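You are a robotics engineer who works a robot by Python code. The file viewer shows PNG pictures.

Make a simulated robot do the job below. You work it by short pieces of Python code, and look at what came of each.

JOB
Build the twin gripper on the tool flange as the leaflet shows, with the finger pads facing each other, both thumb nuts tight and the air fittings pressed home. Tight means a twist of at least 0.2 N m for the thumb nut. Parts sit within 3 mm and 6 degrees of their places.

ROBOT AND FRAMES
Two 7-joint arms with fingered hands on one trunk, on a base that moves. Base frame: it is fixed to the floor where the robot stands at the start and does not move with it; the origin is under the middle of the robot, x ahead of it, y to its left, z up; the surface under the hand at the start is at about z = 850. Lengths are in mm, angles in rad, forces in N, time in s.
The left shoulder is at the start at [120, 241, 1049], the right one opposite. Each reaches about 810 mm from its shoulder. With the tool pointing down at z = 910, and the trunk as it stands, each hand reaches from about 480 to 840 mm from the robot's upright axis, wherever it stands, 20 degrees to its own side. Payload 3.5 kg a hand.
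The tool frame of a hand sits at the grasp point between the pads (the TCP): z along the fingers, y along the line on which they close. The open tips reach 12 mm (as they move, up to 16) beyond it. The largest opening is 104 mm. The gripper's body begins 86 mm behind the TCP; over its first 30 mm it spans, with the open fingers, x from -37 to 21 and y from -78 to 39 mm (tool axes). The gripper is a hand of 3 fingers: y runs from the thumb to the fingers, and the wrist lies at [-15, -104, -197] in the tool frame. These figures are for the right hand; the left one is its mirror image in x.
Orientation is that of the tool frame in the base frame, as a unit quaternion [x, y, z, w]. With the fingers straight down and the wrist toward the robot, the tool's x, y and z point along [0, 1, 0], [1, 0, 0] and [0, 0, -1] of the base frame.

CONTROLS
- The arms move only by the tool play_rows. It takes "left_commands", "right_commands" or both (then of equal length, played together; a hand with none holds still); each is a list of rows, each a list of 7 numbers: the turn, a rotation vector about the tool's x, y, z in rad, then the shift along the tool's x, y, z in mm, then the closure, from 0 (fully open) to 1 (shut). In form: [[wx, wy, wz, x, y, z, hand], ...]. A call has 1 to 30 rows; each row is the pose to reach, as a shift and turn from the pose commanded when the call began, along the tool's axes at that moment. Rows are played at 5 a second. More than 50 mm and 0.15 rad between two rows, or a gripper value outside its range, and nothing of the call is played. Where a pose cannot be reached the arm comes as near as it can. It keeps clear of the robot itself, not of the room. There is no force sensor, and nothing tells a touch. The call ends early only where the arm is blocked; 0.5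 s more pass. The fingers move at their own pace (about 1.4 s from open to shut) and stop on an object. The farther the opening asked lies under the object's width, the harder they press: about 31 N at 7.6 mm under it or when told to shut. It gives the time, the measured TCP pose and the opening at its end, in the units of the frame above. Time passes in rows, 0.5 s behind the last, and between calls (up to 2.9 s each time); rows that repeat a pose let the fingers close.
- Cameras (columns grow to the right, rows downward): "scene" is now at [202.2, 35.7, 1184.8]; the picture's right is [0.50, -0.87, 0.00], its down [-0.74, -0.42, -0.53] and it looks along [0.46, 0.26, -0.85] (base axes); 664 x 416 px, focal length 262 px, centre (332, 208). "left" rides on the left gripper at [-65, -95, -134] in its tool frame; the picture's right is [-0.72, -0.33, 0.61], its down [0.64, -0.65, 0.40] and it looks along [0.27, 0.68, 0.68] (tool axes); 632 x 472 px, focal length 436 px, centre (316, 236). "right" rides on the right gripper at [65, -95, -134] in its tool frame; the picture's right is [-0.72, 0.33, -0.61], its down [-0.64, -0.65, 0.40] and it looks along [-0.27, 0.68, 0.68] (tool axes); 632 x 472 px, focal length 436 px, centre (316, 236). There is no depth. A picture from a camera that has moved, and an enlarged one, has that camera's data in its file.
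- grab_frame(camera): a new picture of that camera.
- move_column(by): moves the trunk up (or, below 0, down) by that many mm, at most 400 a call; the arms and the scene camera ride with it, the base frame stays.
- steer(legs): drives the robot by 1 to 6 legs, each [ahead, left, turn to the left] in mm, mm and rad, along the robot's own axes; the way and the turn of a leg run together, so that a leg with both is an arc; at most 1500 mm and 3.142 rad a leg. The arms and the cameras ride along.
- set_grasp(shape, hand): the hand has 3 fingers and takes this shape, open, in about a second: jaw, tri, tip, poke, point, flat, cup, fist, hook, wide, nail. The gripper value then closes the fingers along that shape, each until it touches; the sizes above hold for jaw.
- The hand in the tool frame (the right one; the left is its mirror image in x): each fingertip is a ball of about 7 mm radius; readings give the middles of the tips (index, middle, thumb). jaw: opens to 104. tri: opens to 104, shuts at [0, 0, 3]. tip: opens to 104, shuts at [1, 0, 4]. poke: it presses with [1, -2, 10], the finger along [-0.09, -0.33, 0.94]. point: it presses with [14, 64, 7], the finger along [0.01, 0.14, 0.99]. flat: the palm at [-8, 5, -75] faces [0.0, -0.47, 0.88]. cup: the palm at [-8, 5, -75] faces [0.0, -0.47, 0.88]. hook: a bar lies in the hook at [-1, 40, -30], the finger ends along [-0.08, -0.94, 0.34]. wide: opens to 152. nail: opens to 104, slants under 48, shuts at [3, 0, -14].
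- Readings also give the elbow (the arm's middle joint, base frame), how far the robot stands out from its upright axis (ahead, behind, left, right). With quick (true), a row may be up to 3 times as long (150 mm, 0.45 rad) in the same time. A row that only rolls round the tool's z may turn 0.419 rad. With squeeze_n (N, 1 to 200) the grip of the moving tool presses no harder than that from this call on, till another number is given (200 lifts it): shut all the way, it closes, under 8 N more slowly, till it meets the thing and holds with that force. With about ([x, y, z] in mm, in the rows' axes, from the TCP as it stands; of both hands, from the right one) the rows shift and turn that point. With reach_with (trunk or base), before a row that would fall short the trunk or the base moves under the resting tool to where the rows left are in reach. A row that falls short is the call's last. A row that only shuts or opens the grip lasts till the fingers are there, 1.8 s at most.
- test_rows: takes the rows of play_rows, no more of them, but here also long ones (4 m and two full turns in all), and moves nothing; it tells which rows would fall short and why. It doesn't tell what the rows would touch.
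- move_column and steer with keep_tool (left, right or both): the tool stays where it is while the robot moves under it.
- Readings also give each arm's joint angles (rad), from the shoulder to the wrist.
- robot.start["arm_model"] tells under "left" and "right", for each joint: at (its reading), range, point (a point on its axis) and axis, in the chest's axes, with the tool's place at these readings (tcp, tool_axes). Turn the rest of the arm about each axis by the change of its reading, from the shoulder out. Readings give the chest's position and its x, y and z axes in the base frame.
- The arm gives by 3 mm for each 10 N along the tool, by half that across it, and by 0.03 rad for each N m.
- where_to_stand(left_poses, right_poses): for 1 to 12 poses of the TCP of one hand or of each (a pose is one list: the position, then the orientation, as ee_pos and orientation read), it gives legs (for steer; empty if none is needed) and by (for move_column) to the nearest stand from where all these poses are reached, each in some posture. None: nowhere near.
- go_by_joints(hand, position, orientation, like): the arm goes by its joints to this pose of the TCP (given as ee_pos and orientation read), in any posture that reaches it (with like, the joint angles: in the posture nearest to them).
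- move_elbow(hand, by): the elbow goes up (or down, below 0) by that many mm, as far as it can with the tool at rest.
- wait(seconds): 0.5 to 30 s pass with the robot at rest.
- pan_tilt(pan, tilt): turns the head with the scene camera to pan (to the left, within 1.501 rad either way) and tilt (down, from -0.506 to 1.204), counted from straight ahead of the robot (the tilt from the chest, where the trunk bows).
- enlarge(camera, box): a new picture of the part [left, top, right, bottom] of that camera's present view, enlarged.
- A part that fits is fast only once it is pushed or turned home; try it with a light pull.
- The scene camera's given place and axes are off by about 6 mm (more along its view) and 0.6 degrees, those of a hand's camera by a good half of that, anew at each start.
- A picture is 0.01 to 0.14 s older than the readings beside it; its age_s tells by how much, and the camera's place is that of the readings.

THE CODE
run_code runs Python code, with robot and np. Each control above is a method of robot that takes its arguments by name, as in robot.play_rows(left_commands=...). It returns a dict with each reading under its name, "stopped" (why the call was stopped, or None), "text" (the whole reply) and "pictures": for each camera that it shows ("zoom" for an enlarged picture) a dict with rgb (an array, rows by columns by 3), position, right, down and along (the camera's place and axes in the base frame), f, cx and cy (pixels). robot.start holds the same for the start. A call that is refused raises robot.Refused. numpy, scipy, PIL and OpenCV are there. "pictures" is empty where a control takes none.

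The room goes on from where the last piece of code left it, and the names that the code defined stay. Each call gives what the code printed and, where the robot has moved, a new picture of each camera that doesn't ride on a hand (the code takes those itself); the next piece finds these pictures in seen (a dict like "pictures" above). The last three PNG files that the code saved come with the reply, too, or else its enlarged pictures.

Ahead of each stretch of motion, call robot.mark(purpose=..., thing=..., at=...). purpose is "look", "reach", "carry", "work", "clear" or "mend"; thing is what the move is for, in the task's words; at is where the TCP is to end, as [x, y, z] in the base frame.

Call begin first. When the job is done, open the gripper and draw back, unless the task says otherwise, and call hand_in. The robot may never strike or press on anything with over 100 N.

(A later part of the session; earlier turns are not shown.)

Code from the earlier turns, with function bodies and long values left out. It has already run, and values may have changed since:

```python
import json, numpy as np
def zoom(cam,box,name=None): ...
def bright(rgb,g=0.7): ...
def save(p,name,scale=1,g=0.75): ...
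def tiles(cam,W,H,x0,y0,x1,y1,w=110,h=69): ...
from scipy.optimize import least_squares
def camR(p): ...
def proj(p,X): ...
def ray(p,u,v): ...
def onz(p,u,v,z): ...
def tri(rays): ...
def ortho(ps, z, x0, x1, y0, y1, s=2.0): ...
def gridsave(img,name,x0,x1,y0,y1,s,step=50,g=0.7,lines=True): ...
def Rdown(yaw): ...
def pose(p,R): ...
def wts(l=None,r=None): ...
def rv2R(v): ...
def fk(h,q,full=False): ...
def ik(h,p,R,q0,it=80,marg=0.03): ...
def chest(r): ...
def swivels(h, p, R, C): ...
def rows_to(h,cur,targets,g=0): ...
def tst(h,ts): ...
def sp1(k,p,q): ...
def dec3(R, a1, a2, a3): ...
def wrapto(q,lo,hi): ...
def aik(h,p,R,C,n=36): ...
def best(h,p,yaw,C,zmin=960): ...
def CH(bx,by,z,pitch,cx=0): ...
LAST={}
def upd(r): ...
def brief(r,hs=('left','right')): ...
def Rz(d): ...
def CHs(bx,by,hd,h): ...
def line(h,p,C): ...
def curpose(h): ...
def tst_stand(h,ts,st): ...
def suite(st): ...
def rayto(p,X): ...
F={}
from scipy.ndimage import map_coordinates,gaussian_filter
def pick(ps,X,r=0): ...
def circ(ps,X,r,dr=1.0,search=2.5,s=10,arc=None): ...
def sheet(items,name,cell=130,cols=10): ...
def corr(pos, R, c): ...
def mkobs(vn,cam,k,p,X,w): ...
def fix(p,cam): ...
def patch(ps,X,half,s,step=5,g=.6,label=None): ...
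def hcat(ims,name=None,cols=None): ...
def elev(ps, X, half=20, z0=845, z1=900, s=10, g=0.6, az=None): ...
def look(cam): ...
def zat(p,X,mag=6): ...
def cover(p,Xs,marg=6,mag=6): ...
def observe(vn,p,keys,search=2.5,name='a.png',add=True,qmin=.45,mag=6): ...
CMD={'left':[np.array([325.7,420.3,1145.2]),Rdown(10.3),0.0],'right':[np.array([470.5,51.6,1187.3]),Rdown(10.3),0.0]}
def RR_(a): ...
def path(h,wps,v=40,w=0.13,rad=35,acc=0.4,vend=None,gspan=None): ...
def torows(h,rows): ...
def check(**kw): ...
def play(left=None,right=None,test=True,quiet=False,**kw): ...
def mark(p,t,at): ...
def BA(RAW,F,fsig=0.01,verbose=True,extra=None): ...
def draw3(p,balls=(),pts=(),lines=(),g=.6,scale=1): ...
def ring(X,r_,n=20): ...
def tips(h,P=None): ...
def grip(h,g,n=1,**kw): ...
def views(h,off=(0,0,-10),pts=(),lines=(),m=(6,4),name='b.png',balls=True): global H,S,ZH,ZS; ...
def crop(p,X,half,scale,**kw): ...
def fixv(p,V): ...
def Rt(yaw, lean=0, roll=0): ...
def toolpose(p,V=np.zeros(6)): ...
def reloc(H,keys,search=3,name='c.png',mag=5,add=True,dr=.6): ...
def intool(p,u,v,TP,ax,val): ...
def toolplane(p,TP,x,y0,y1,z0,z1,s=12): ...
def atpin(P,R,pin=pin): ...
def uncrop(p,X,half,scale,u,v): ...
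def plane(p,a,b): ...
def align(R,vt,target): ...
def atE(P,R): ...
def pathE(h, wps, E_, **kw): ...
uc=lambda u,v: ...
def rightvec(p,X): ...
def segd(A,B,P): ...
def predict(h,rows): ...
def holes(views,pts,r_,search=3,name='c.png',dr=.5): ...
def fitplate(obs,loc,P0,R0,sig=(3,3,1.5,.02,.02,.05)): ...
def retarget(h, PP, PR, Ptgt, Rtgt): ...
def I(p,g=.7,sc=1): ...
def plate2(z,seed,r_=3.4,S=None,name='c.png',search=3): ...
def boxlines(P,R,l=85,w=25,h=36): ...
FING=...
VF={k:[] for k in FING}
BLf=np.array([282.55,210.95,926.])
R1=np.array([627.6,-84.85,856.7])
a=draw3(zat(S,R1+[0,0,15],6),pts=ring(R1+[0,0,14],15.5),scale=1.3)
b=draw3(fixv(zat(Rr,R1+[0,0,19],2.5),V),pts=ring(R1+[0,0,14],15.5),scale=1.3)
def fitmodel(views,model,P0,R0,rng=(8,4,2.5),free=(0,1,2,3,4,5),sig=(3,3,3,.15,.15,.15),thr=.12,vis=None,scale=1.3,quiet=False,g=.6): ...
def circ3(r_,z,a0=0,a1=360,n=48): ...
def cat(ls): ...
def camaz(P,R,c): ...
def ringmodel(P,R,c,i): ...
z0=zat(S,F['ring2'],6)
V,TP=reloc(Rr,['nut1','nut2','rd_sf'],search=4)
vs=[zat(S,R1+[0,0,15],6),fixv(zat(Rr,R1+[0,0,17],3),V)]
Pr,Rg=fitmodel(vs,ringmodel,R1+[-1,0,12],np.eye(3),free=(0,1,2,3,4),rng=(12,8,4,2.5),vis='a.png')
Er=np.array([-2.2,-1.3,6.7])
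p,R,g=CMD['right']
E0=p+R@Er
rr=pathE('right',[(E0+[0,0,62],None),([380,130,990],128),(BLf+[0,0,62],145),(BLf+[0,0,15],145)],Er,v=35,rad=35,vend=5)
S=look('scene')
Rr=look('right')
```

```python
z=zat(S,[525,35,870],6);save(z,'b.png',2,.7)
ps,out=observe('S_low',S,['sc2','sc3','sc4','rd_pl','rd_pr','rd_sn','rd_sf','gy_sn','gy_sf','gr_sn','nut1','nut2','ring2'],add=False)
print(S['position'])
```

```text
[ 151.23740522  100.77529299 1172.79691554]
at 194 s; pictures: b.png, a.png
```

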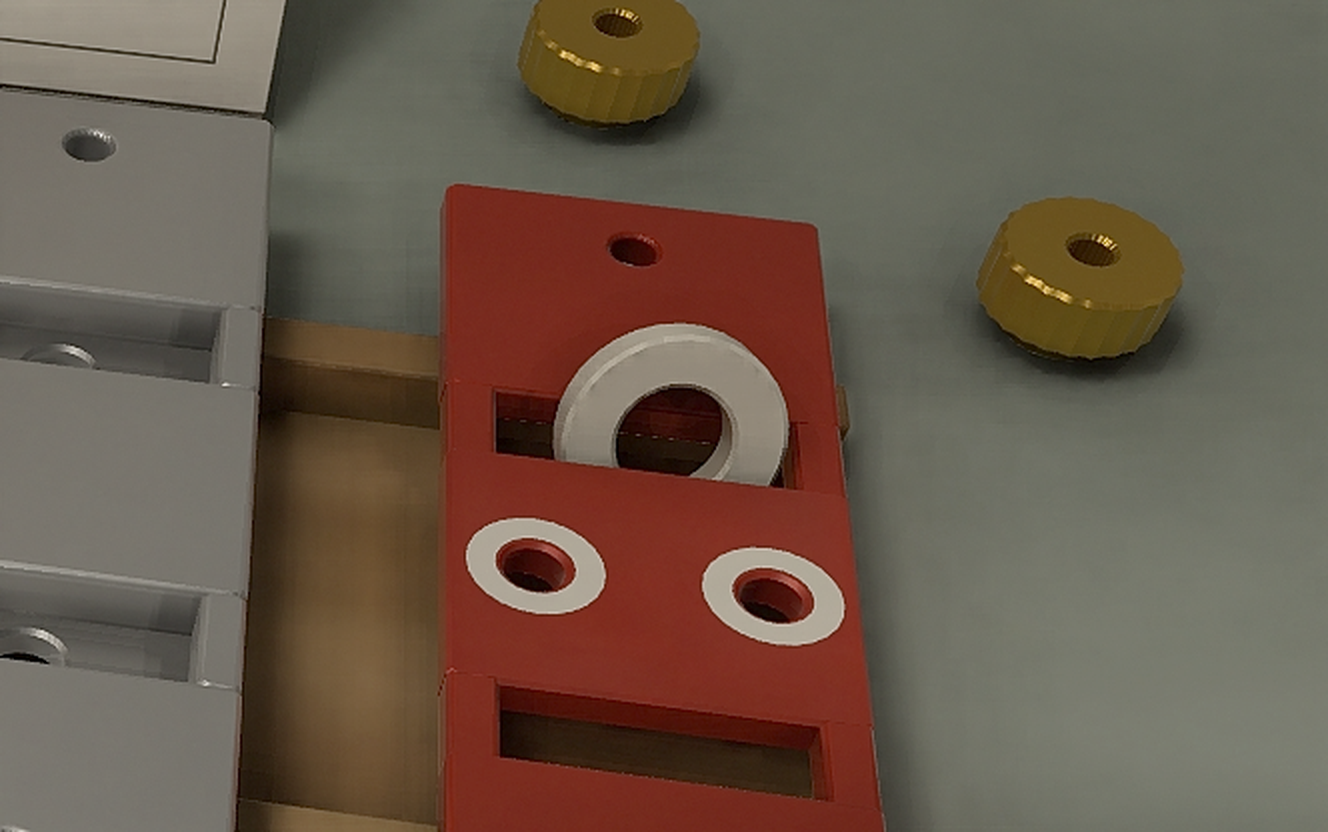

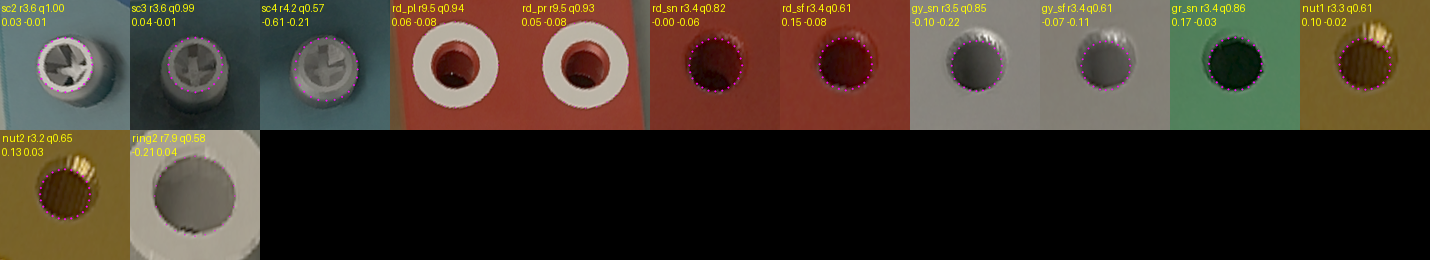

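```python
rc=(F['rd_sn']+F['rd_sf'])/2;ra=(F['rd_sf']-F['rd_sn']);ra[2]=0;ra/=np.linalg.norm(ra);print(rc,np.degrees(np.arctan2(ra[1],ra[0])))
Rred=Rz(5.8)
def uz(u,v,zz): return onz(z,u/2,v/2,zz)
for nm,uv in {'slot far L':(493,390),'slot far R':(806,424),'near L':(493,453),'near R':(808,490),'near slot':(497,682),'b':(828,722),'c':(497,756),'d':(834,799)}.items():
    X=uz(*uv,865.8);print(nm,X.round(1),(Rred.T@(X-rc)).round(1))
best_=None
for lean in (25,35,45):
    R0=Rred@rv2R(np.radians([0,-(90-lean),0]))
    o,d=ray(z,675/2,438/2);P0=o+d*(868-o[2])/d[2]
    def m2(P,R,c,i):
        X,T=cat([circ3(7.9,-.2),circ3(15.0,0),circ3(15.3,-7.7)]);W=P+X@R.T
        uv=proj(z,W);k=(uv[:,1]*2<453+(uv[:,0]*2-493)*.118-4)
        sil=(np.arange(len(X))<96)|(((c-W)*((X*[1,1,0])@R.T)).sum(1)>0)
        return X[k&sil],T[k&sil]
    P_,R_=fitmodel([z],m2,P0,R0,free=(0,1,2,3,4,5),sig=(8,8,8,.3,.3,.3),rng=(10,6,4,2.5),vis='a.png',scale=2)
    n=R_[:,2];print('  axis',(Rred.T@n).round(3),'lean',np.degrees(np.arcsin(n[2])).round(1),'centre',(Rred.T@(P_-4*n-rc*[1,1,0])).round(1))
```

```text
[496.69217747  34.02306849 864.96850285] 5.791686207361995
slot far L [530.4  59.  865.8] [36.1 21.4  0.8]
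slot far R [535.7  15.  865.8] [ 36.9 -22.9   0.8]
near L [516.7  57.7 865.8] [22.3 21.5  0.8]
near R [521.5  14.2 865.8] [ 22.7 -22.2   0.8]
near slot [470.9  52.9 865.8] [-23.7  21.4   0.8]
b [476.   10.1 865.8] [-23.  -21.7   0.8]
c [457.3  51.6 865.8] [-37.4  21.5   0.8]
d [462.1   8.9 865.8] [-37.  -21.5   0.8]
fit P [519.17  34.36 871.85] d [-5.48  0.94  3.85] rot deg [-0.68  5.05 -0.85] inl [0.93]
  axis [-0.865  0.015  0.501] lean 30.1 centre [ 25.9  -2.  869.8]
fit P [519.17  34.36 871.83] d [-5.47  0.94  3.83] rot deg [ 0.47 -4.77 -1.11] inl [0.93]
  axis [-0.864  0.016  0.503] lean 30.2 centre [ 25.9  -2.  869.8]
fit P [519.36  34.32 871.68] d [-5.29  0.9   3.68] rot deg [  2.03 -14.73  -2.04] inl [0.9]
  axis [-0.864  0.023  0.502] lean 30.1 centre [ 26.   -2.1 869.7]
at 194 s; pictures: a.png
```

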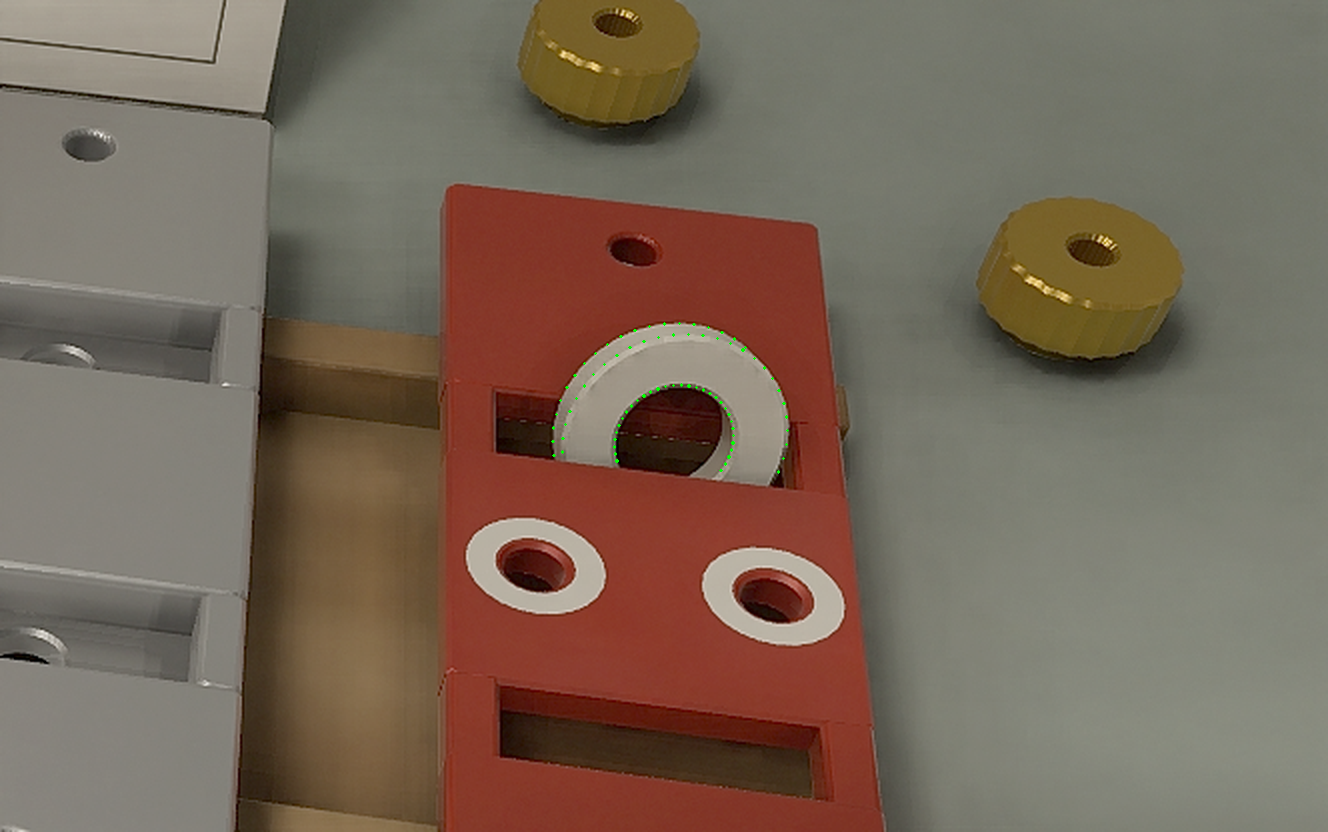

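```python
for h,p_,yw in (('right',[530,33,882],5.8),('right',[478,300,875],90)):
    print(line(h,np.array(p_,float),chest(LAST)))
Pk=np.r_[(rc+Rred@[34,-3.3,0])[:2],0];print(Pk)
Rk=Rt(5.8,0,7);print(Rk.round(2))
p,R,g=CMD['right']
rr=path('right',[(p+[0,0,45],None),([400,120,985],90),(Pk+[0,0,935],Rk)],v=40,w=.14,rad=30)
predict('right',rr);print(len(rr),check(right=rr))
```

```text
....11223445|555678765310.
...........0|12333331.....
[530.85160735  34.17587625   0.        ]
[[-0.1   0.99 -0.12]
 [ 0.99  0.1  -0.01]
 [ 0.   -0.12 -0.99]]
min clear post/leaflet/stud, elbow z [ 326.  114.   81. 1041.] end q [ 2.02  0.57 -1.41  1.77  1.24 -1.62  1.24] elbow [ 381. -252. 1081.]
21 ['every row is in reach']
at 196 s; pictures: scene
```

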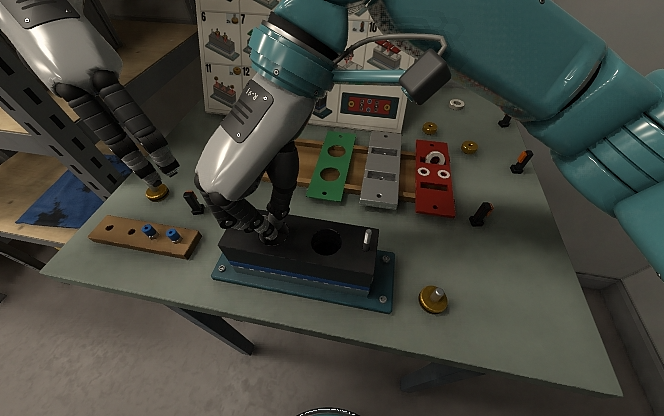

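```python
mark('mend','white ring',Pk+[0,0,882])
play(right=rr)
r=upd(robot.set_grasp(shape='tip',hand='right'));CMD['right'][2]=0
play(right=path('right',[(Pk+[0,0,903],None,.72)],v=25),squeeze_n=200)
S=look('scene');Rr=look('right')
V,TP=reloc(Rr,['nut1','nut2','rd_sf','gy_sf','rd_pl','rd_pr','gr_sf'],search=4)
hcat([I(zat(S,[528,33,885],5)),I(Rr)],'a.png')
```

```text
t=200.9 n=21 right cmd [530.9  34.2 935. ] err [ 2.2  0.1 -0.2] rot [ 2. -2. -2.] gap 0.0 tips [[7.4, 3.9, 4.0], [-10.8, 2.0, 2.8], [-0.5, -6.5, 1.9]] elbow [382.1, -248.8, 1077.4] q [2.011, 0.572, -1.4, 1.768, 1.234, -1.627, 1.234]
{"right joints allow a turn about the tool's z of": [1.745, -2.269]}
t=203.9 n=8 right cmd [530.9  34.2 903. ] err [ 0.5 -0.4  1.6] rot [-1. -5.  2.] gap 30.6 tips [[0.7, 17.4, 3.6], [-9.0, -4.1, -47.9], [-0.3, -21.2, 2.2]] elbow [382.9, -254.5, 1063.6] q [1.95, 0.588, -1.426, 1.805, 1.175, -1.587, 1.26]
{"right joints allow a turn about the tool's z of": [1.92, -2.443]}
reloc n 5 V [-0.47  0.73 -0.41 -0.14 -0.14 -0.29] res [0.06 0.05 0.14 0.03 0.05] TCP-cmd [ 0.17  1.03 -0.05] rot [ 2.  -5.1  1.5]
at 204 s; pictures: scene, c.png, a.png
```

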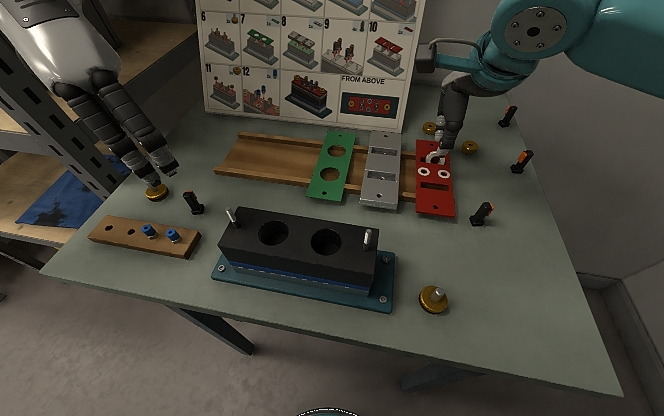

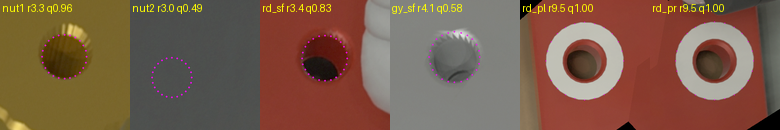

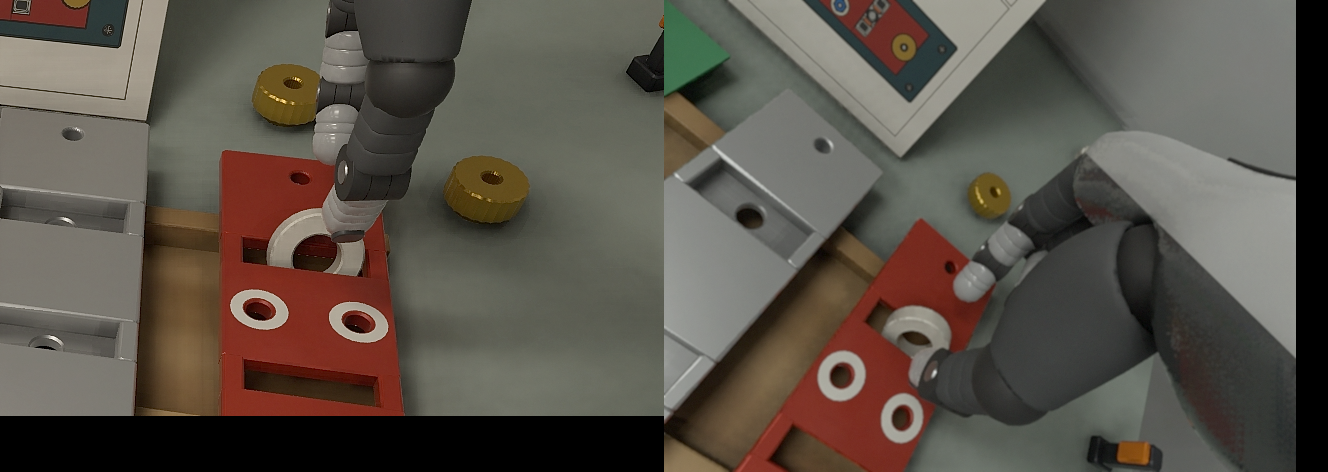

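```python
vs=[zat(S,[528,33,880],6),fixv(zat(Rr,[528,33,882],2.8),V)]
def m3(P,R,c,i):
    X,T=cat([circ3(7.9,-.2),circ3(15.0,0),circ3(15.3,-7.7)]);W=P+X@R.T
    k=W[:,2]>867
    sil=(np.arange(len(X))<96)|(((c-W)*((X*[1,1,0])@R.T)).sum(1)>0)
    return X[k&sil],T[k&sil]
R0=Rred@rv2R(np.radians([0,-60,0]));P0=rc*[1,1,0]+Rred@[31,-3.3,865.6]+4*R0[:,2]
P_,R_=fitmodel(vs,m3,P0,R0,sig=(3,3,3,.1,.1,.1),rng=(10,6,4,2.5))
n=R_[:,2];print('  axis',(Rred.T@n).round(3),'lean',np.degrees(np.arcsin(n[2])).round(1),'centre',(Rred.T@(P_-4*n-rc*[1,1,0])).round(1))
t=tips('right',TP);print([(Rred.T@(x-rc*[1,1,0])).round(1) for x in t])
bl=[(t[0],7),(t[2],7),(TP[0]+TP[1]@[1.4,19.0,5.7],6.9),(TP[0]+TP[1]@[1.2,-24,6.3],8.5)]
hcat([draw3(v,balls=bl[:2],pts=list(P_+m3(P_,R_,v['position'],0)[0]@R_.T),scale=1.4) for v in vs],'a.png')
```

```text
fit P [525.08  33.33 867.07] d [ 0.65 -0.19 -0.53] rot deg [-0.99 -1.77 -1.48] inl [0.65, 0.85]
  axis [-0.88   0.033  0.474] lean 28.3 centre [ 31.7  -3.7 865.2]
[array([ 51.1,  -1.6, 897.3]), array([ 35.8, -11.4, 951. ]), array([ 13. ,  -2.6, 903.2])]
at 204 s; pictures: a.png
```

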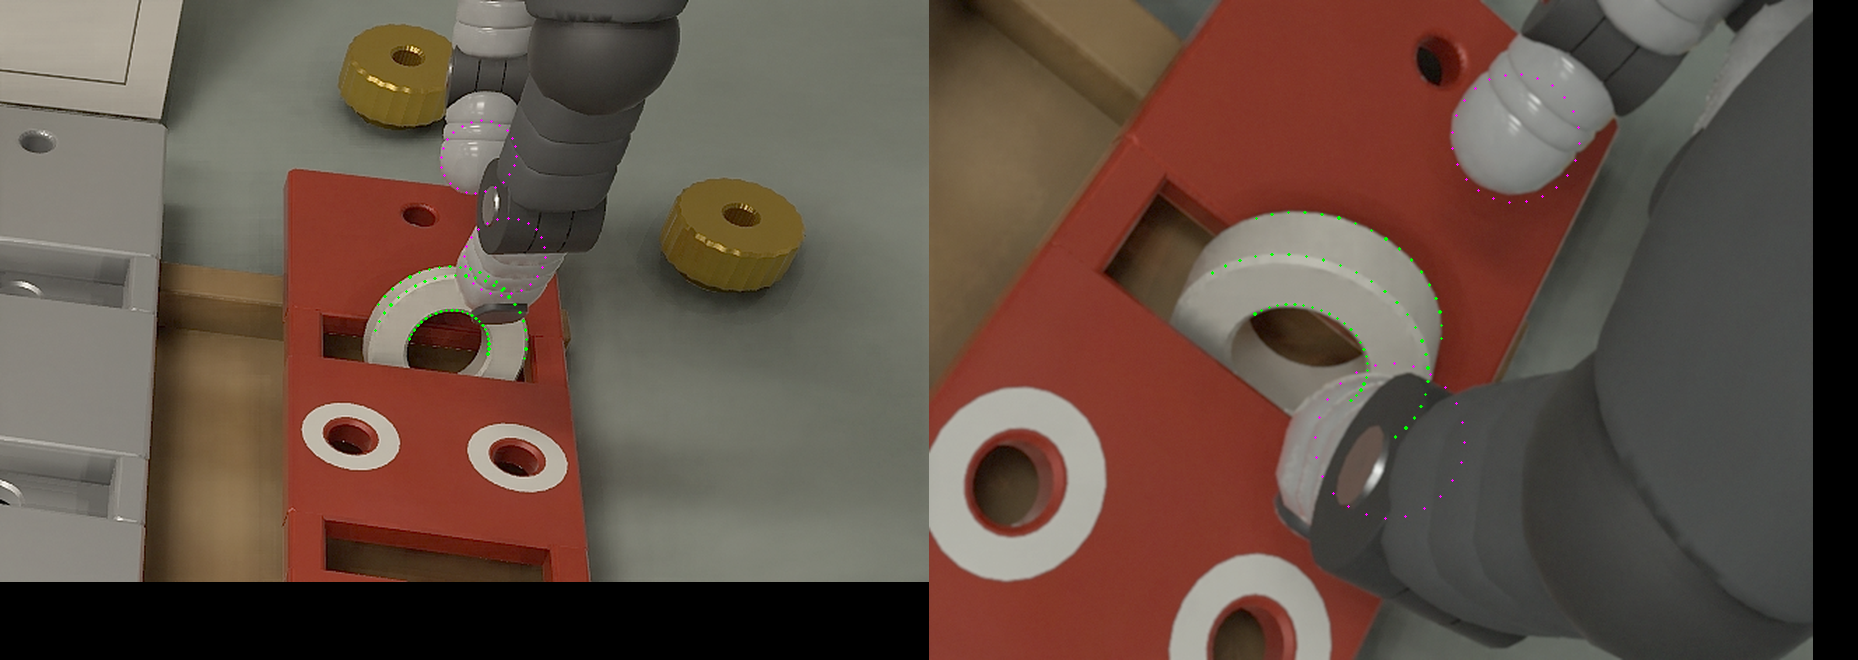

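```python
p,R,g=CMD['right']
play(right=path('right',[(p+Rred@[2.3,-1.6,-8],None),(p+Rred@[2.3,-1.6,-22.8],None)],v=9,rad=4,vend=1.5))
Rr=look('right');V,TP=reloc(Rr,['nut1','rd_sf','gy_sf','rd_pl','rd_pr'],search=4)
t=tips('right',TP);print([(Rred.T@(x-rc*[1,1,0])).round(1) for x in t])
S=look('scene')
vs=[zat(S,[528,33,875],6),fixv(zat(Rr,[528,33,875],2.8),V)]
hcat([draw3(v,balls=[(t[0],7),(t[2],7)],pts=list(P_+m3(P_,R_,v['position'],0)[0]@R_.T),scale=1.4) for v in vs],'a.png')
```

```text
t=205.4 n=6 right cmd [533.3  32.8 880.2] err [1.4 2.1 1.8] rot [ 2. -7.  1.] gap 29.9 tips [[-0.5, 21.7, 3.3], [-9.2, -4.9, -47.1], [-0.1, -23.7, 2.1]] elbow [382.8, -256.7, 1052.2] q [1.908, 0.597, -1.443, 1.813, 1.129, -1.553, 1.269]
{"right joints allow a turn about the tool's z of": [1.92, -2.443]}
reloc n 5 V [ 0.42  0.92  0.37  0.01  0.02 -0.32] res [0.08 0.06 0.1  0.04 0.05] TCP-cmd [0.72 1.13 1.91] rot [ 3.7 -6.4  0.3]
[array([ 58.3,  -4.3, 876.3]), array([ 37.7, -13.2, 929.4]), array([ 13.3,  -4. , 882.8])]
at 205 s; pictures: scene, c.png, a.png
```

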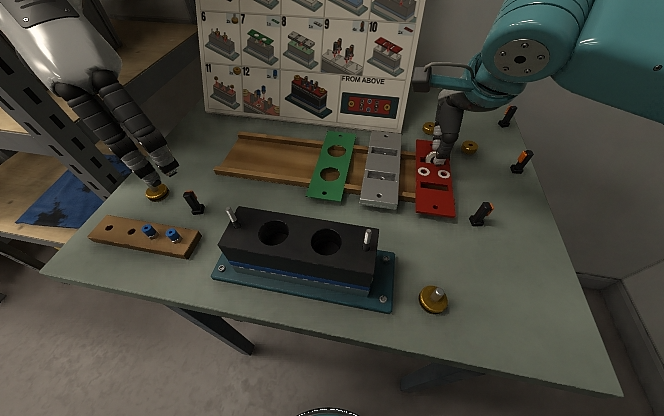

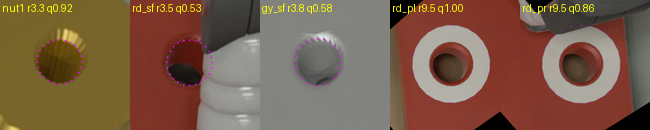

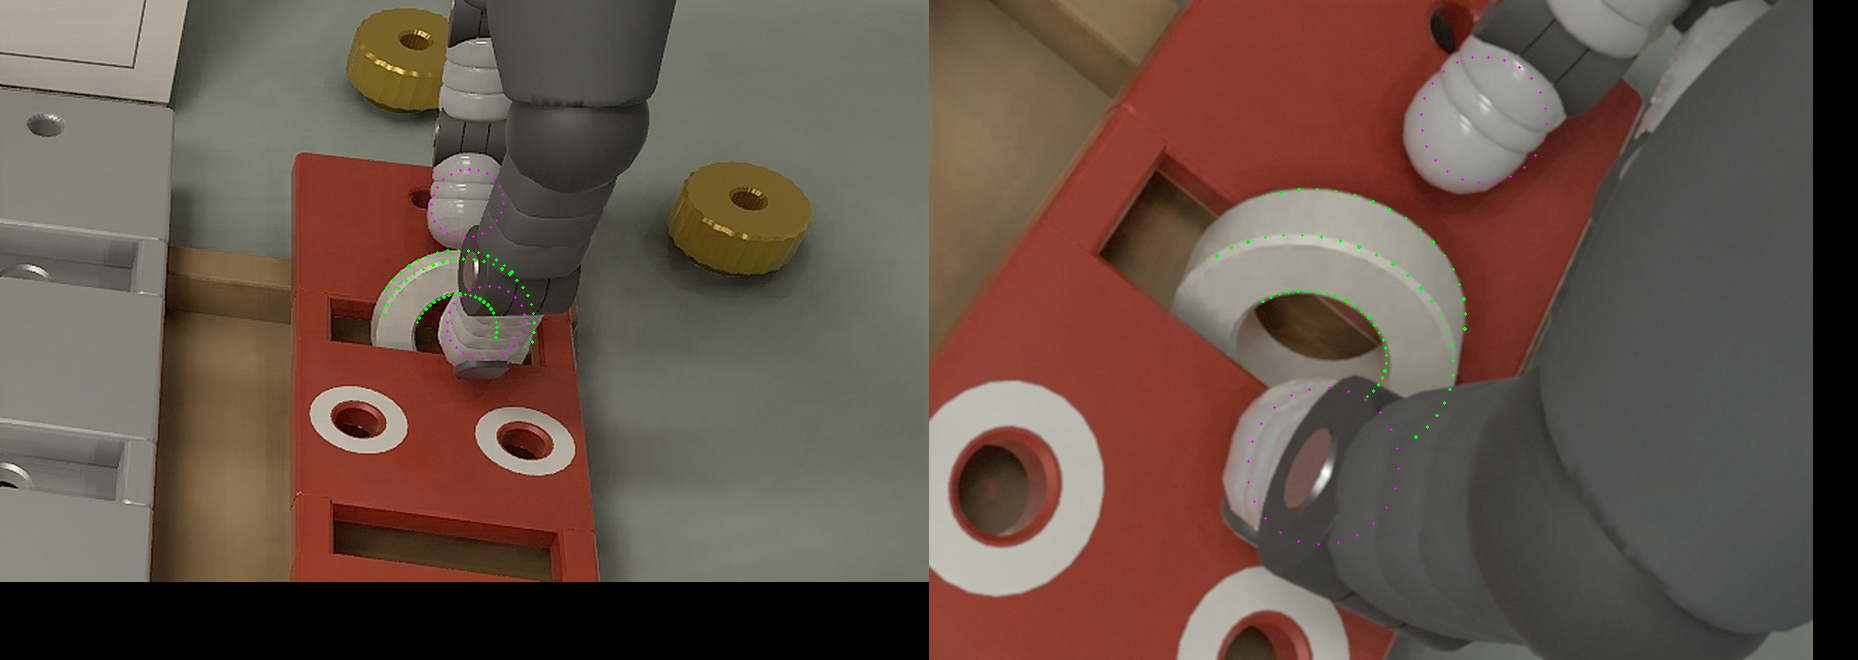

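```python
p,R,g=CMD['right'];p2=p+[0,0,-1.8]
play(right=[(p2,R,.76),(p2,R,.76),(p2,R,1),(p2,R,1),(p2,R,1),(p2,R,1)],test=False,squeeze_n=4)
Rr=look('right');V,TP=reloc(Rr,['nut1','rd_sf','gy_sf','rd_pl','rd_pr'],search=4)
t=tips('right',TP);print([(Rred.T@(x-rc*[1,1,0])).round(1) for x in t])
S=look('scene')
vs=[zat(S,[528,33,875],6),fixv(zat(Rr,[528,33,875],2.8),V)]
hcat([draw3(v,balls=[(t[0],7),(t[2],7)],scale=1.4) for v in vs],'a.png')
```

```text
t=209.5 n=6 right cmd [533.3  32.8 878.4] err [ 0.7 -0.4  3.3] rot [ 2. -4.  1.] gap 12.7 tips [[0.4, 9.6, 3.3], [-8.8, -4.1, -54.5], [0.0, -11.4, 1.9]] elbow [382.8, -255.9, 1051.9] q [1.904, 0.599, -1.443, 1.817, 1.127, -1.553, 1.271]
{"right joints allow a turn about the tool's z of": [1.92, -2.443]}
reloc n 4 V [-0.64  0.43 -0.09 -0.06 -0.3  -0.21] res [0.05 0.09 0.03 0.06] TCP-cmd [0.12 1.13 1.92] rot [ 2.2 -6.7  0.8]
[array([ 45.7,  -3.4, 875.9]), array([ 38.7, -12.7, 934.9]), array([ 25. ,  -3.8, 879.7])]
at 210 s; pictures: scene, c.png, a.png
```

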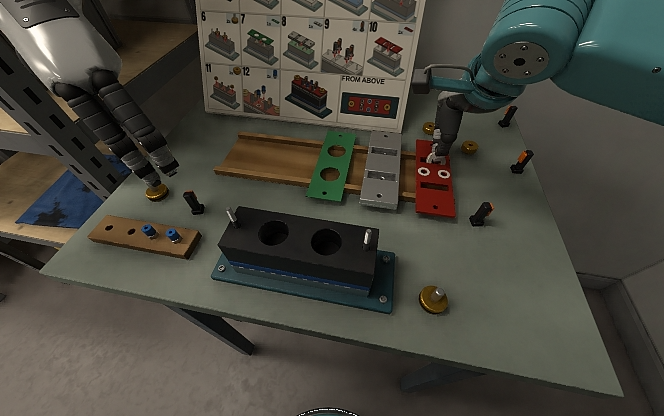

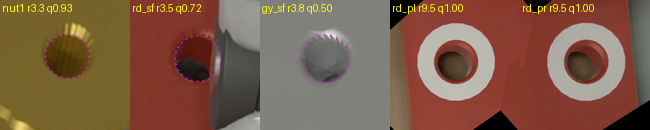

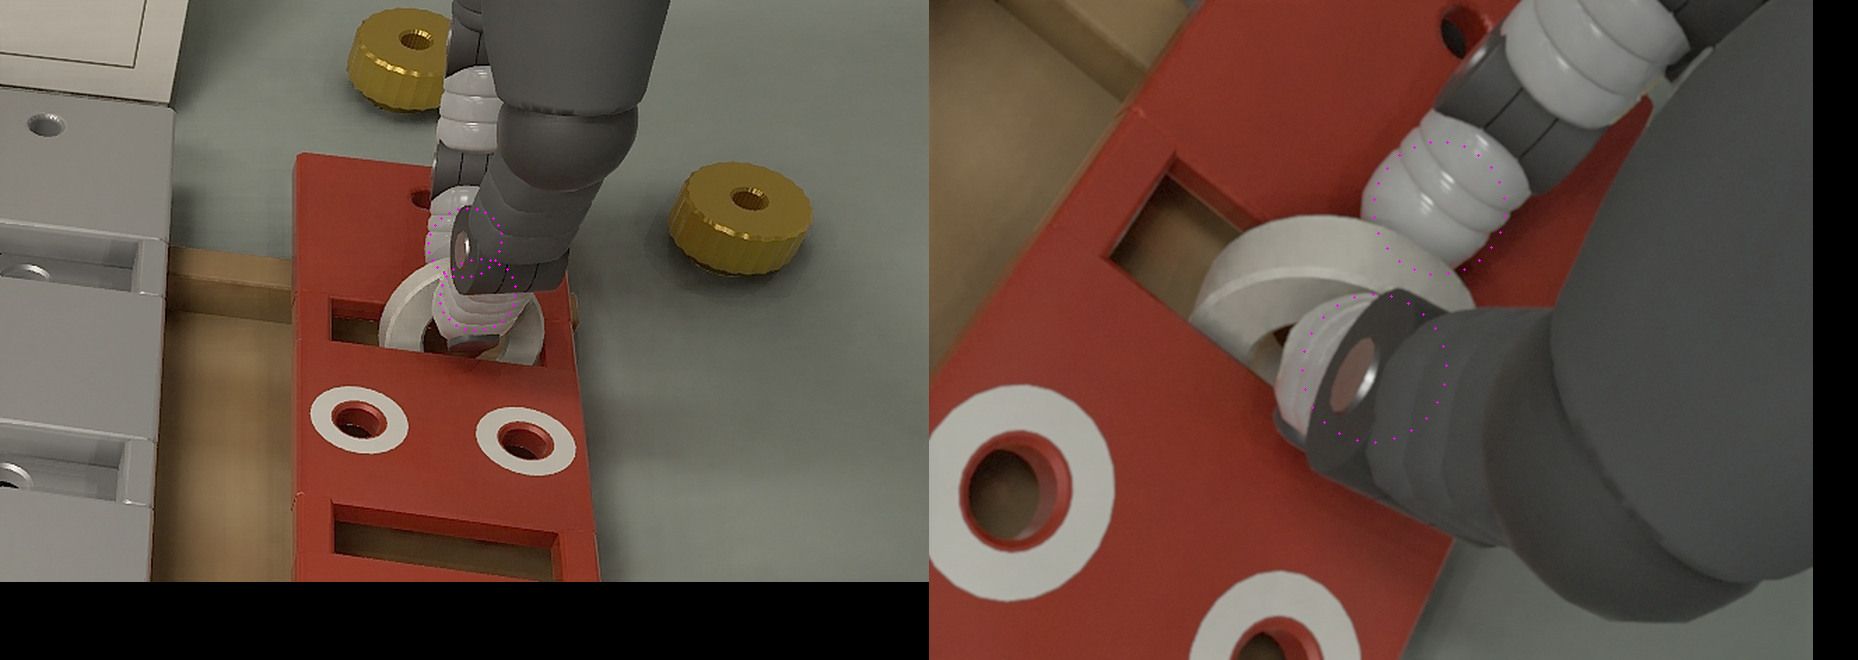

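```python
p,R,g=CMD['right']
play(right=path('right',[(p+Rred@[1,0,8],None),(p+Rred@[1.5,0,25],None)],v=7,rad=3))
Rr=look('right');V,TP=reloc(Rr,['nut1','rd_sf','gy_sf','rd_pl','rd_pr'],search=4)
t=tips('right',TP);print([(Rred.T@(x-rc*[1,1,0])).round(1) for x in t])
S=look('scene')
vs=[zat(S,[528,33,890],6),fixv(zat(Rr,[528,33,895],2.8),V)]
def m4(P,R,c,i):
    X,T=cat([circ3(7.9,-.2),circ3(15.0,0),circ3(15.3,-7.7)]);W=P+X@R.T
    sil=(np.arange(len(X))<96)|(((c-W)*((X*[1,1,0])@R.T)).sum(1)>0)
    return X[sil],T[sil]
R0=Rred@rv2R(np.radians([0,-75,0]));P0=rc*[1,1,0]+Rred@[33,-4.5,889]+4*R0[:,2]
P_,R_=fitmodel(vs,m4,P0,R0,sig=(3,3,3,.2,.2,.2),rng=(16,10,6,4,2.5),vis='a.png',scale=1.4)
n=R_[:,2];print('  axis',(Rred.T@n).round(3),'lean',np.degrees(np.arcsin(n[2])).round(1),'centre',(Rred.T@(P_-4*n-rc*[1,1,0])).round(1))
print('in tool',TP[1].T@(P_-4*n-TP[0]),TP[1].T@n)
```

```text
t=211.0 n=6 right cmd [534.8  33.  903.4] err [1.4 1.8 0.9] rot [-1. -2.  1.] gap 9.2 tips [[1.6, 9.9, 4.8], [-8.8, -4.1, -54.5], [1.4, -10.3, 3.0]] elbow [381.2, -253.7, 1064.1] q [1.955, 0.59, -1.433, 1.791, 1.178, -1.576, 1.248]
{"right joints allow a turn about the tool's z of": [1.92, -2.269]}
reloc n 5 V [-0.26  1.03 -1.28  0.03 -0.32 -0.48] res [0.09 0.08 0.01 0.09 0.08] TCP-cmd [-0.01  0.99  0.35] rot [ 1.  -3.6 -0.1]
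[array([ 47.2,  -2.3, 897.8]), array([ 40.3, -12.8, 958.3]), array([ 27.3,  -2.5, 902. ])]
fit P [526.17  32.13 888.31] d [ 0.03 -0.36 -1.73] rot deg [-0.05  2.77  0.16] inl [0.63, 0.53]
  axis [-0.952 -0.004  0.305] lean 17.8 centre [ 32.9  -4.9 887.1]
in tool [-0.94479664 -2.93944419 17.12971282] [-0.00378572 -0.98173416 -0.19022017]
at 211 s; pictures: scene, c.png, a.png
```

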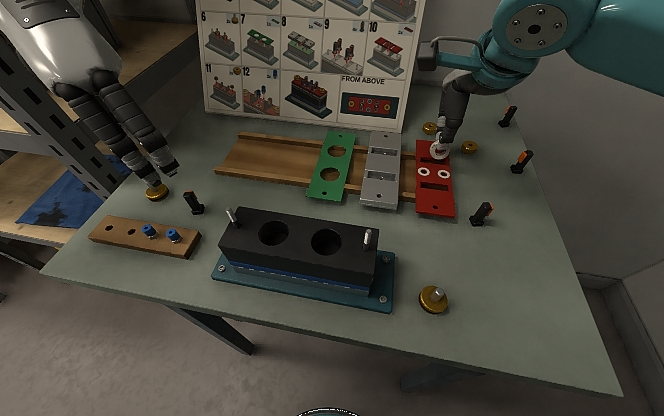

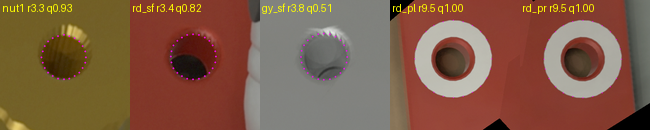

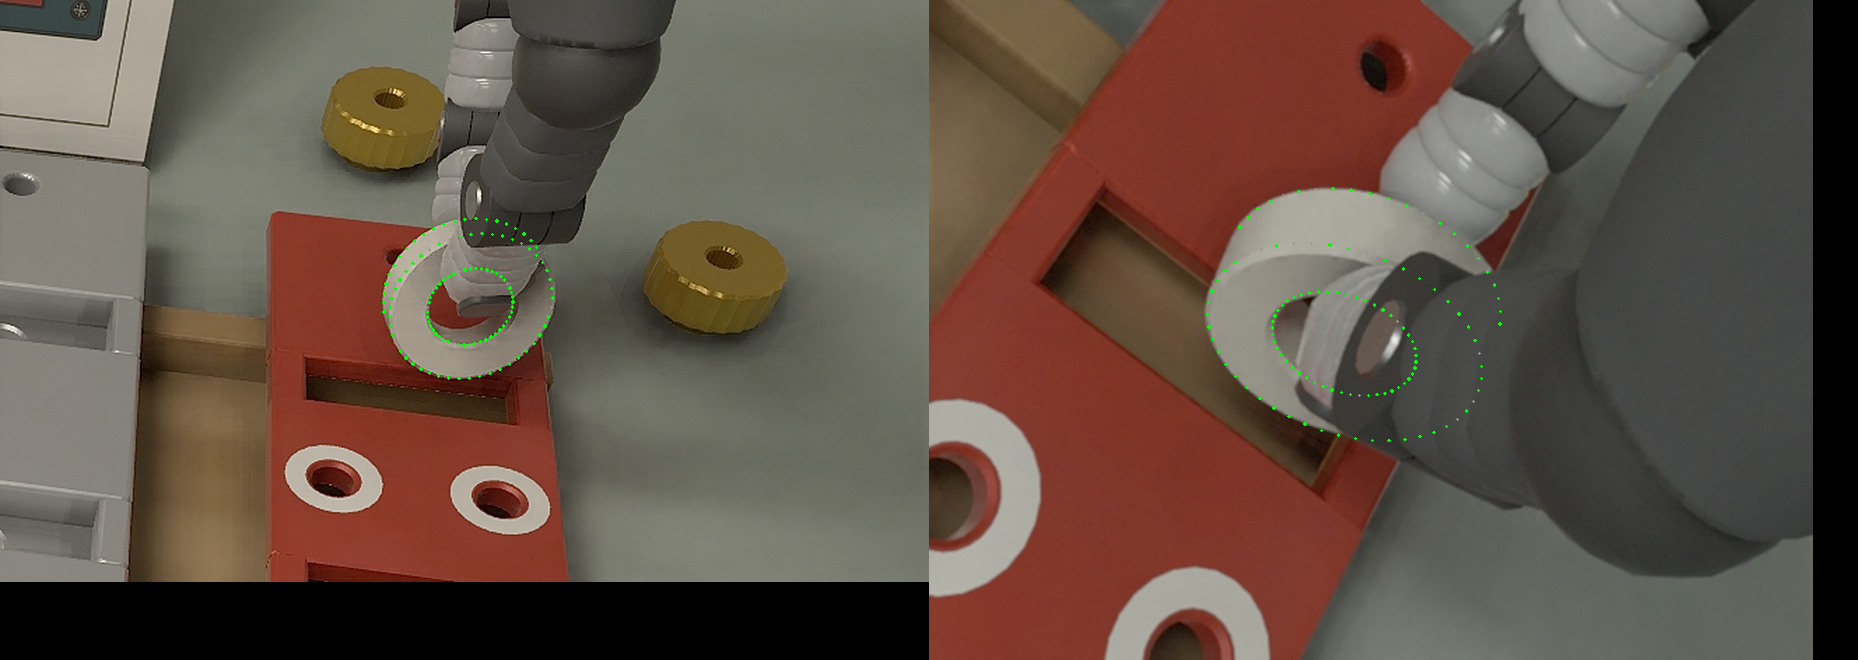

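```python
z=zat(S,[475,300,852],4);
Ec=np.array([-0.9,-2.9,17.1])
Rl=Rt(85,0,22);Q=np.array([470,285,850.6+14.6])
p,R,g=CMD['right'];E0=p+R@Ec
rr=pathE('right',[(E0+[0,15,18],None),(Q+[5,-25,40],Rl),(Q+[0,0,8],Rl)],Ec,v=35,rad=25,vend=4)
predict('right',rr);print(len(rr),check(right=rr))
print(np.array([r[0] for r in rr]).round(0))
patch([z],[475,300,852],(70,90),5,step=10).save('a.png')
```

```text
min clear post/leaflet/stud, elbow z [ 235.   92.   82. 1068.] end q [ 2.03 -0.4  -1.57  0.51  1.79 -1.41 -0.39] elbow [ 327.   28. 1079.]
18 ['right hand would fall short: row 16, 17, 18 (row 16: joint 2 at its end (1 is at the shoulder); short by 11.0 mm and 0.0 rad; the last pose is in reach with the trunk moved by -50.0 mm; with reach_with the robot looks for a place from which the rows are in reach)']
[[535.  41. 913.]
 [533.  53. 919.]
 [528.  77. 921.]
 [523.  97. 921.]
 [518. 117. 921.]
 [513. 136. 921.]
 [507. 156. 921.]
 [502. 175. 921.]
 [497. 195. 921.]
 [491. 214. 920.]
 [486. 232. 920.]
 [481. 248. 920.]
 [477. 263. 917.]
 [474. 274. 912.]
 [473. 281. 905.]
 [471. 287. 897.]
 [470. 292. 891.]
 [470. 294. 888.]]
at 211 s; pictures: scene, a.png
```

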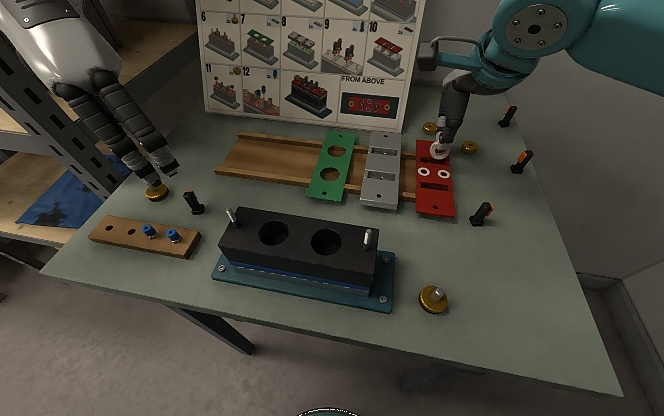

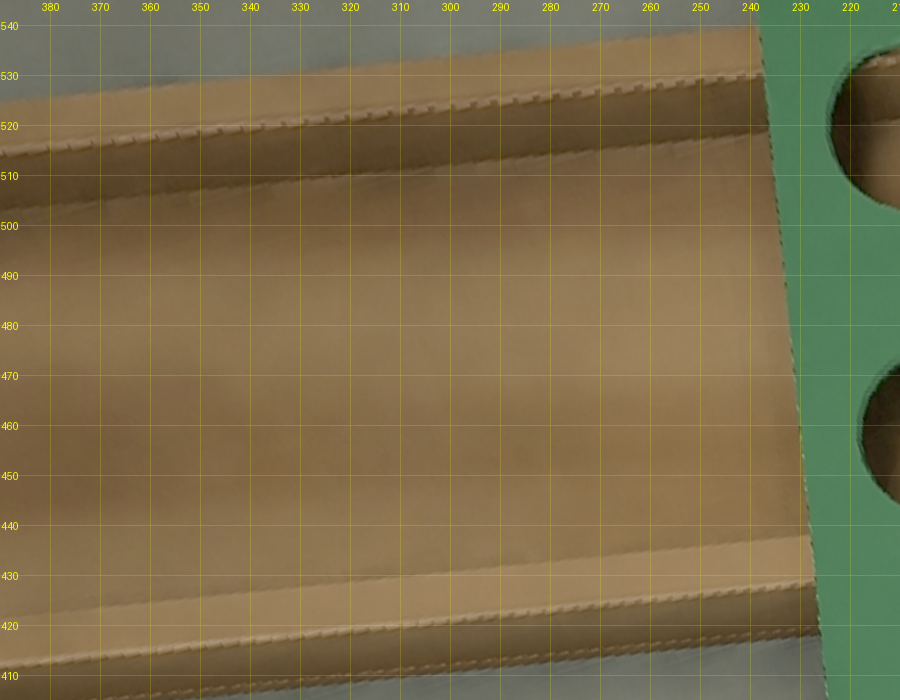

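```python
Rl=Rt(70,0,22);Q=np.array([490,-80,848.7+14.6])
p,R,g=CMD['right'];E0=p+R@Ec
rr=pathE('right',[(E0+[-3,-12,8],None),(Q+[0,10,28],Rl),(Q+[0,0,5],Rl)],Ec,v=25,rad=15,vend=3)
predict('right',rr);print(len(rr))
mark('mend','white ring',Q+[0,0,15])
play(right=rr)
S=look('scene');Rr=look('right')
V,TP=reloc(Rr,['rd_sn','rd_sf','gy_sn','rd_pl','rd_pr','nut2'],search=4)
n0=TP[1]@np.array([0,-.982,-.19]);R0=align(np.array([0,0,1.]),n0);P0=TP[0]+TP[1]@Ec+4*n0
vs=[zat(S,Q+[0,0,10],6),fixv(zat(Rr,Q+[0,0,10],2.8),V)]
P_,R_=fitmodel(vs,m4,P0,R0,sig=(2,2,2,.1,.1,.1),rng=(10,6,4,2.5),vis='a.png',scale=1.4)
n=R_[:,2];print('lean',np.degrees(np.arcsin(n[2])).round(1),'centre',(P_-4*n).round(1),'in tool',TP[1].T@(P_-4*n-TP[0]),TP[1].T@n)
```

```text
min clear post/leaflet/stud, elbow z [ 470.  109.  155. 1045.] end q [ 1.88  0.85 -1.36  1.75  1.65 -1.53 -0.13] elbow [ 348. -326. 1045.]
15
t=214.5 n=15 right cmd [492.3 -71.1 883.1] err [0.1 0.6 1.1] rot [-2. -1.  3.] gap 8.6 tips [[1.6, 9.9, 4.8], [-8.8, -4.1, -54.5], [1.4, -10.3, 3.0]] elbow [347.9, -323.5, 1047.7] q [1.868, 0.846, -1.354, 1.752, 1.646, -1.525, -0.129]
{"right joints allow a turn about the tool's z of": [3.142, -1.745]}
reloc n 3 V [-1.25 -1.36 -0.8   0.48  0.04 -0.67] res [0.44 0.19 0.14] TCP-cmd [-0.55  2.39 -0.72] rot [ 2.4 -0.2  0.8]
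Traceback (most recent call last):
  File "code132", line 10, in <module>
    n0=TP[1]@np.array([0,-.982,-.19]);R0=align(np.array([0,0,1.]),n0);P0=TP[0]+TP[1]@Ec+4*n0
                                         ~~~~~^^^^^^^^^^^^^^^^^^^^^^^
TypeError: align() missing 1 required positional argument: 'target'
at 214 s; pictures: scene, c.png
```

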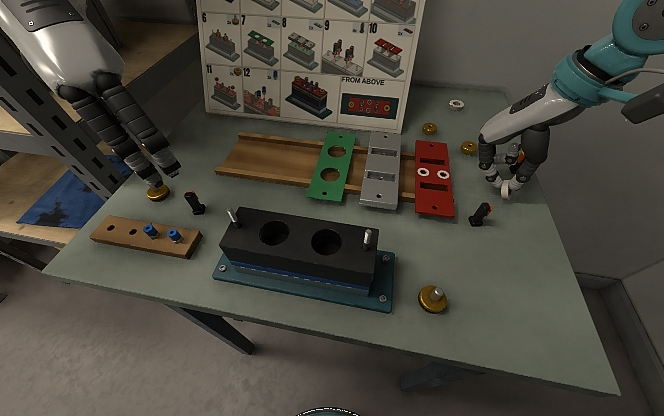

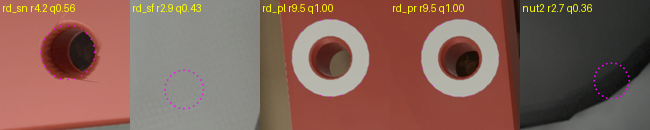

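```python
def zto(n):
    n=np.array(n,float);n/=np.linalg.norm(n);a=np.cross([0,0,1.],n);s=np.linalg.norm(a)
    return np.eye(3) if s<1e-9 else rv2R(a/s*np.arctan2(s,n[2]))
n0=TP[1]@np.array([0,-.982,-.19]);R0=zto(n0);P0=TP[0]+TP[1]@Ec+4*n0
vs=[zat(S,Q+[0,0,10],6),fixv(zat(Rr,Q+[0,0,10],2.8),V)]
P_,R_=fitmodel(vs,m4,P0,R0,sig=(2,2,2,.1,.1,.1),rng=(10,6,4,2.5),vis='a.png',scale=1.4)
n=R_[:,2];print('lean',np.degrees(np.arcsin(n[2])).round(1),'centre',(P_-4*n).round(1),'in tool',TP[1].T@(P_-4*n-TP[0]),TP[1].T@n)
VF['B'].append(fixv(zat(Rr,FING['B'],4),V))
```

```text
fit P [488.15 -80.47 869.81] d [-0.17  0.27  0.08] rot deg [-0.42 -2.51  1.99] inl [0.55, 0.57]
lean 32.4 centre [489.3 -77.3 867.7] in tool [-0.62537136 -2.74652088 16.92467066] [-0.00569171 -0.98323715 -0.18224245]
at 214 s; pictures: a.png
```

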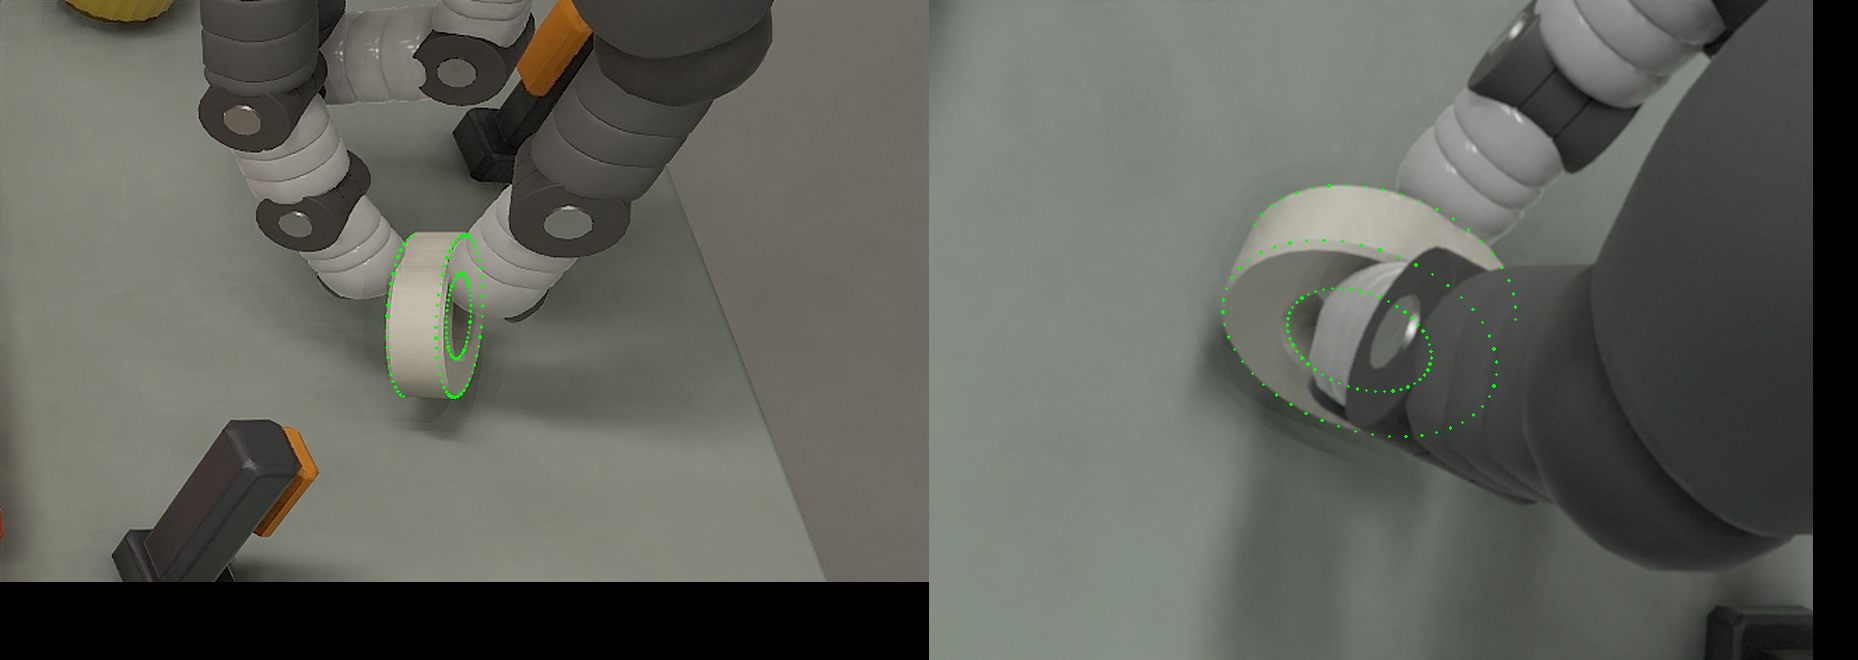

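```python
p,R,g=CMD['right'];yh=np.array([np.cos(np.radians(70)),np.sin(np.radians(70)),0])
p1=p+[0,0,-4.7]
play(right=[(p+[0,0,-2.5],R,1),(p1,R,1),(p1,R,1),(p1,R,.86),(p1+[0,0,.5],R,.72),(p1+yh*2+[0,0,1.5],R,.58),(p1+yh*4+[0,0,3],R,.45),(p1+yh*4+[0,0,3],R,.45)],test=False)
S=look('scene');Rr=look('right')
hcat([I(zat(S,Q+[0,10,0],5)),I(Rr)],'a.png')
```

```text
t=217.5 n=8 right cmd [493.6 -67.4 881.4] err [0.2 0.2 0.7] rot [-2. -1.  3.] gap 55.8 tips [[-0.4, 35.5, 4.1], [-8.9, -3.6, -47.8], [-0.4, -36.2, 3.1]] elbow [352.2, -321.5, 1042.6] q [1.864, 0.834, -1.353, 1.744, 1.641, -1.524, -0.126]
{"right joints allow a turn about the tool's z of": [3.142, -1.745]}
at 217 s; pictures: scene, a.png
```

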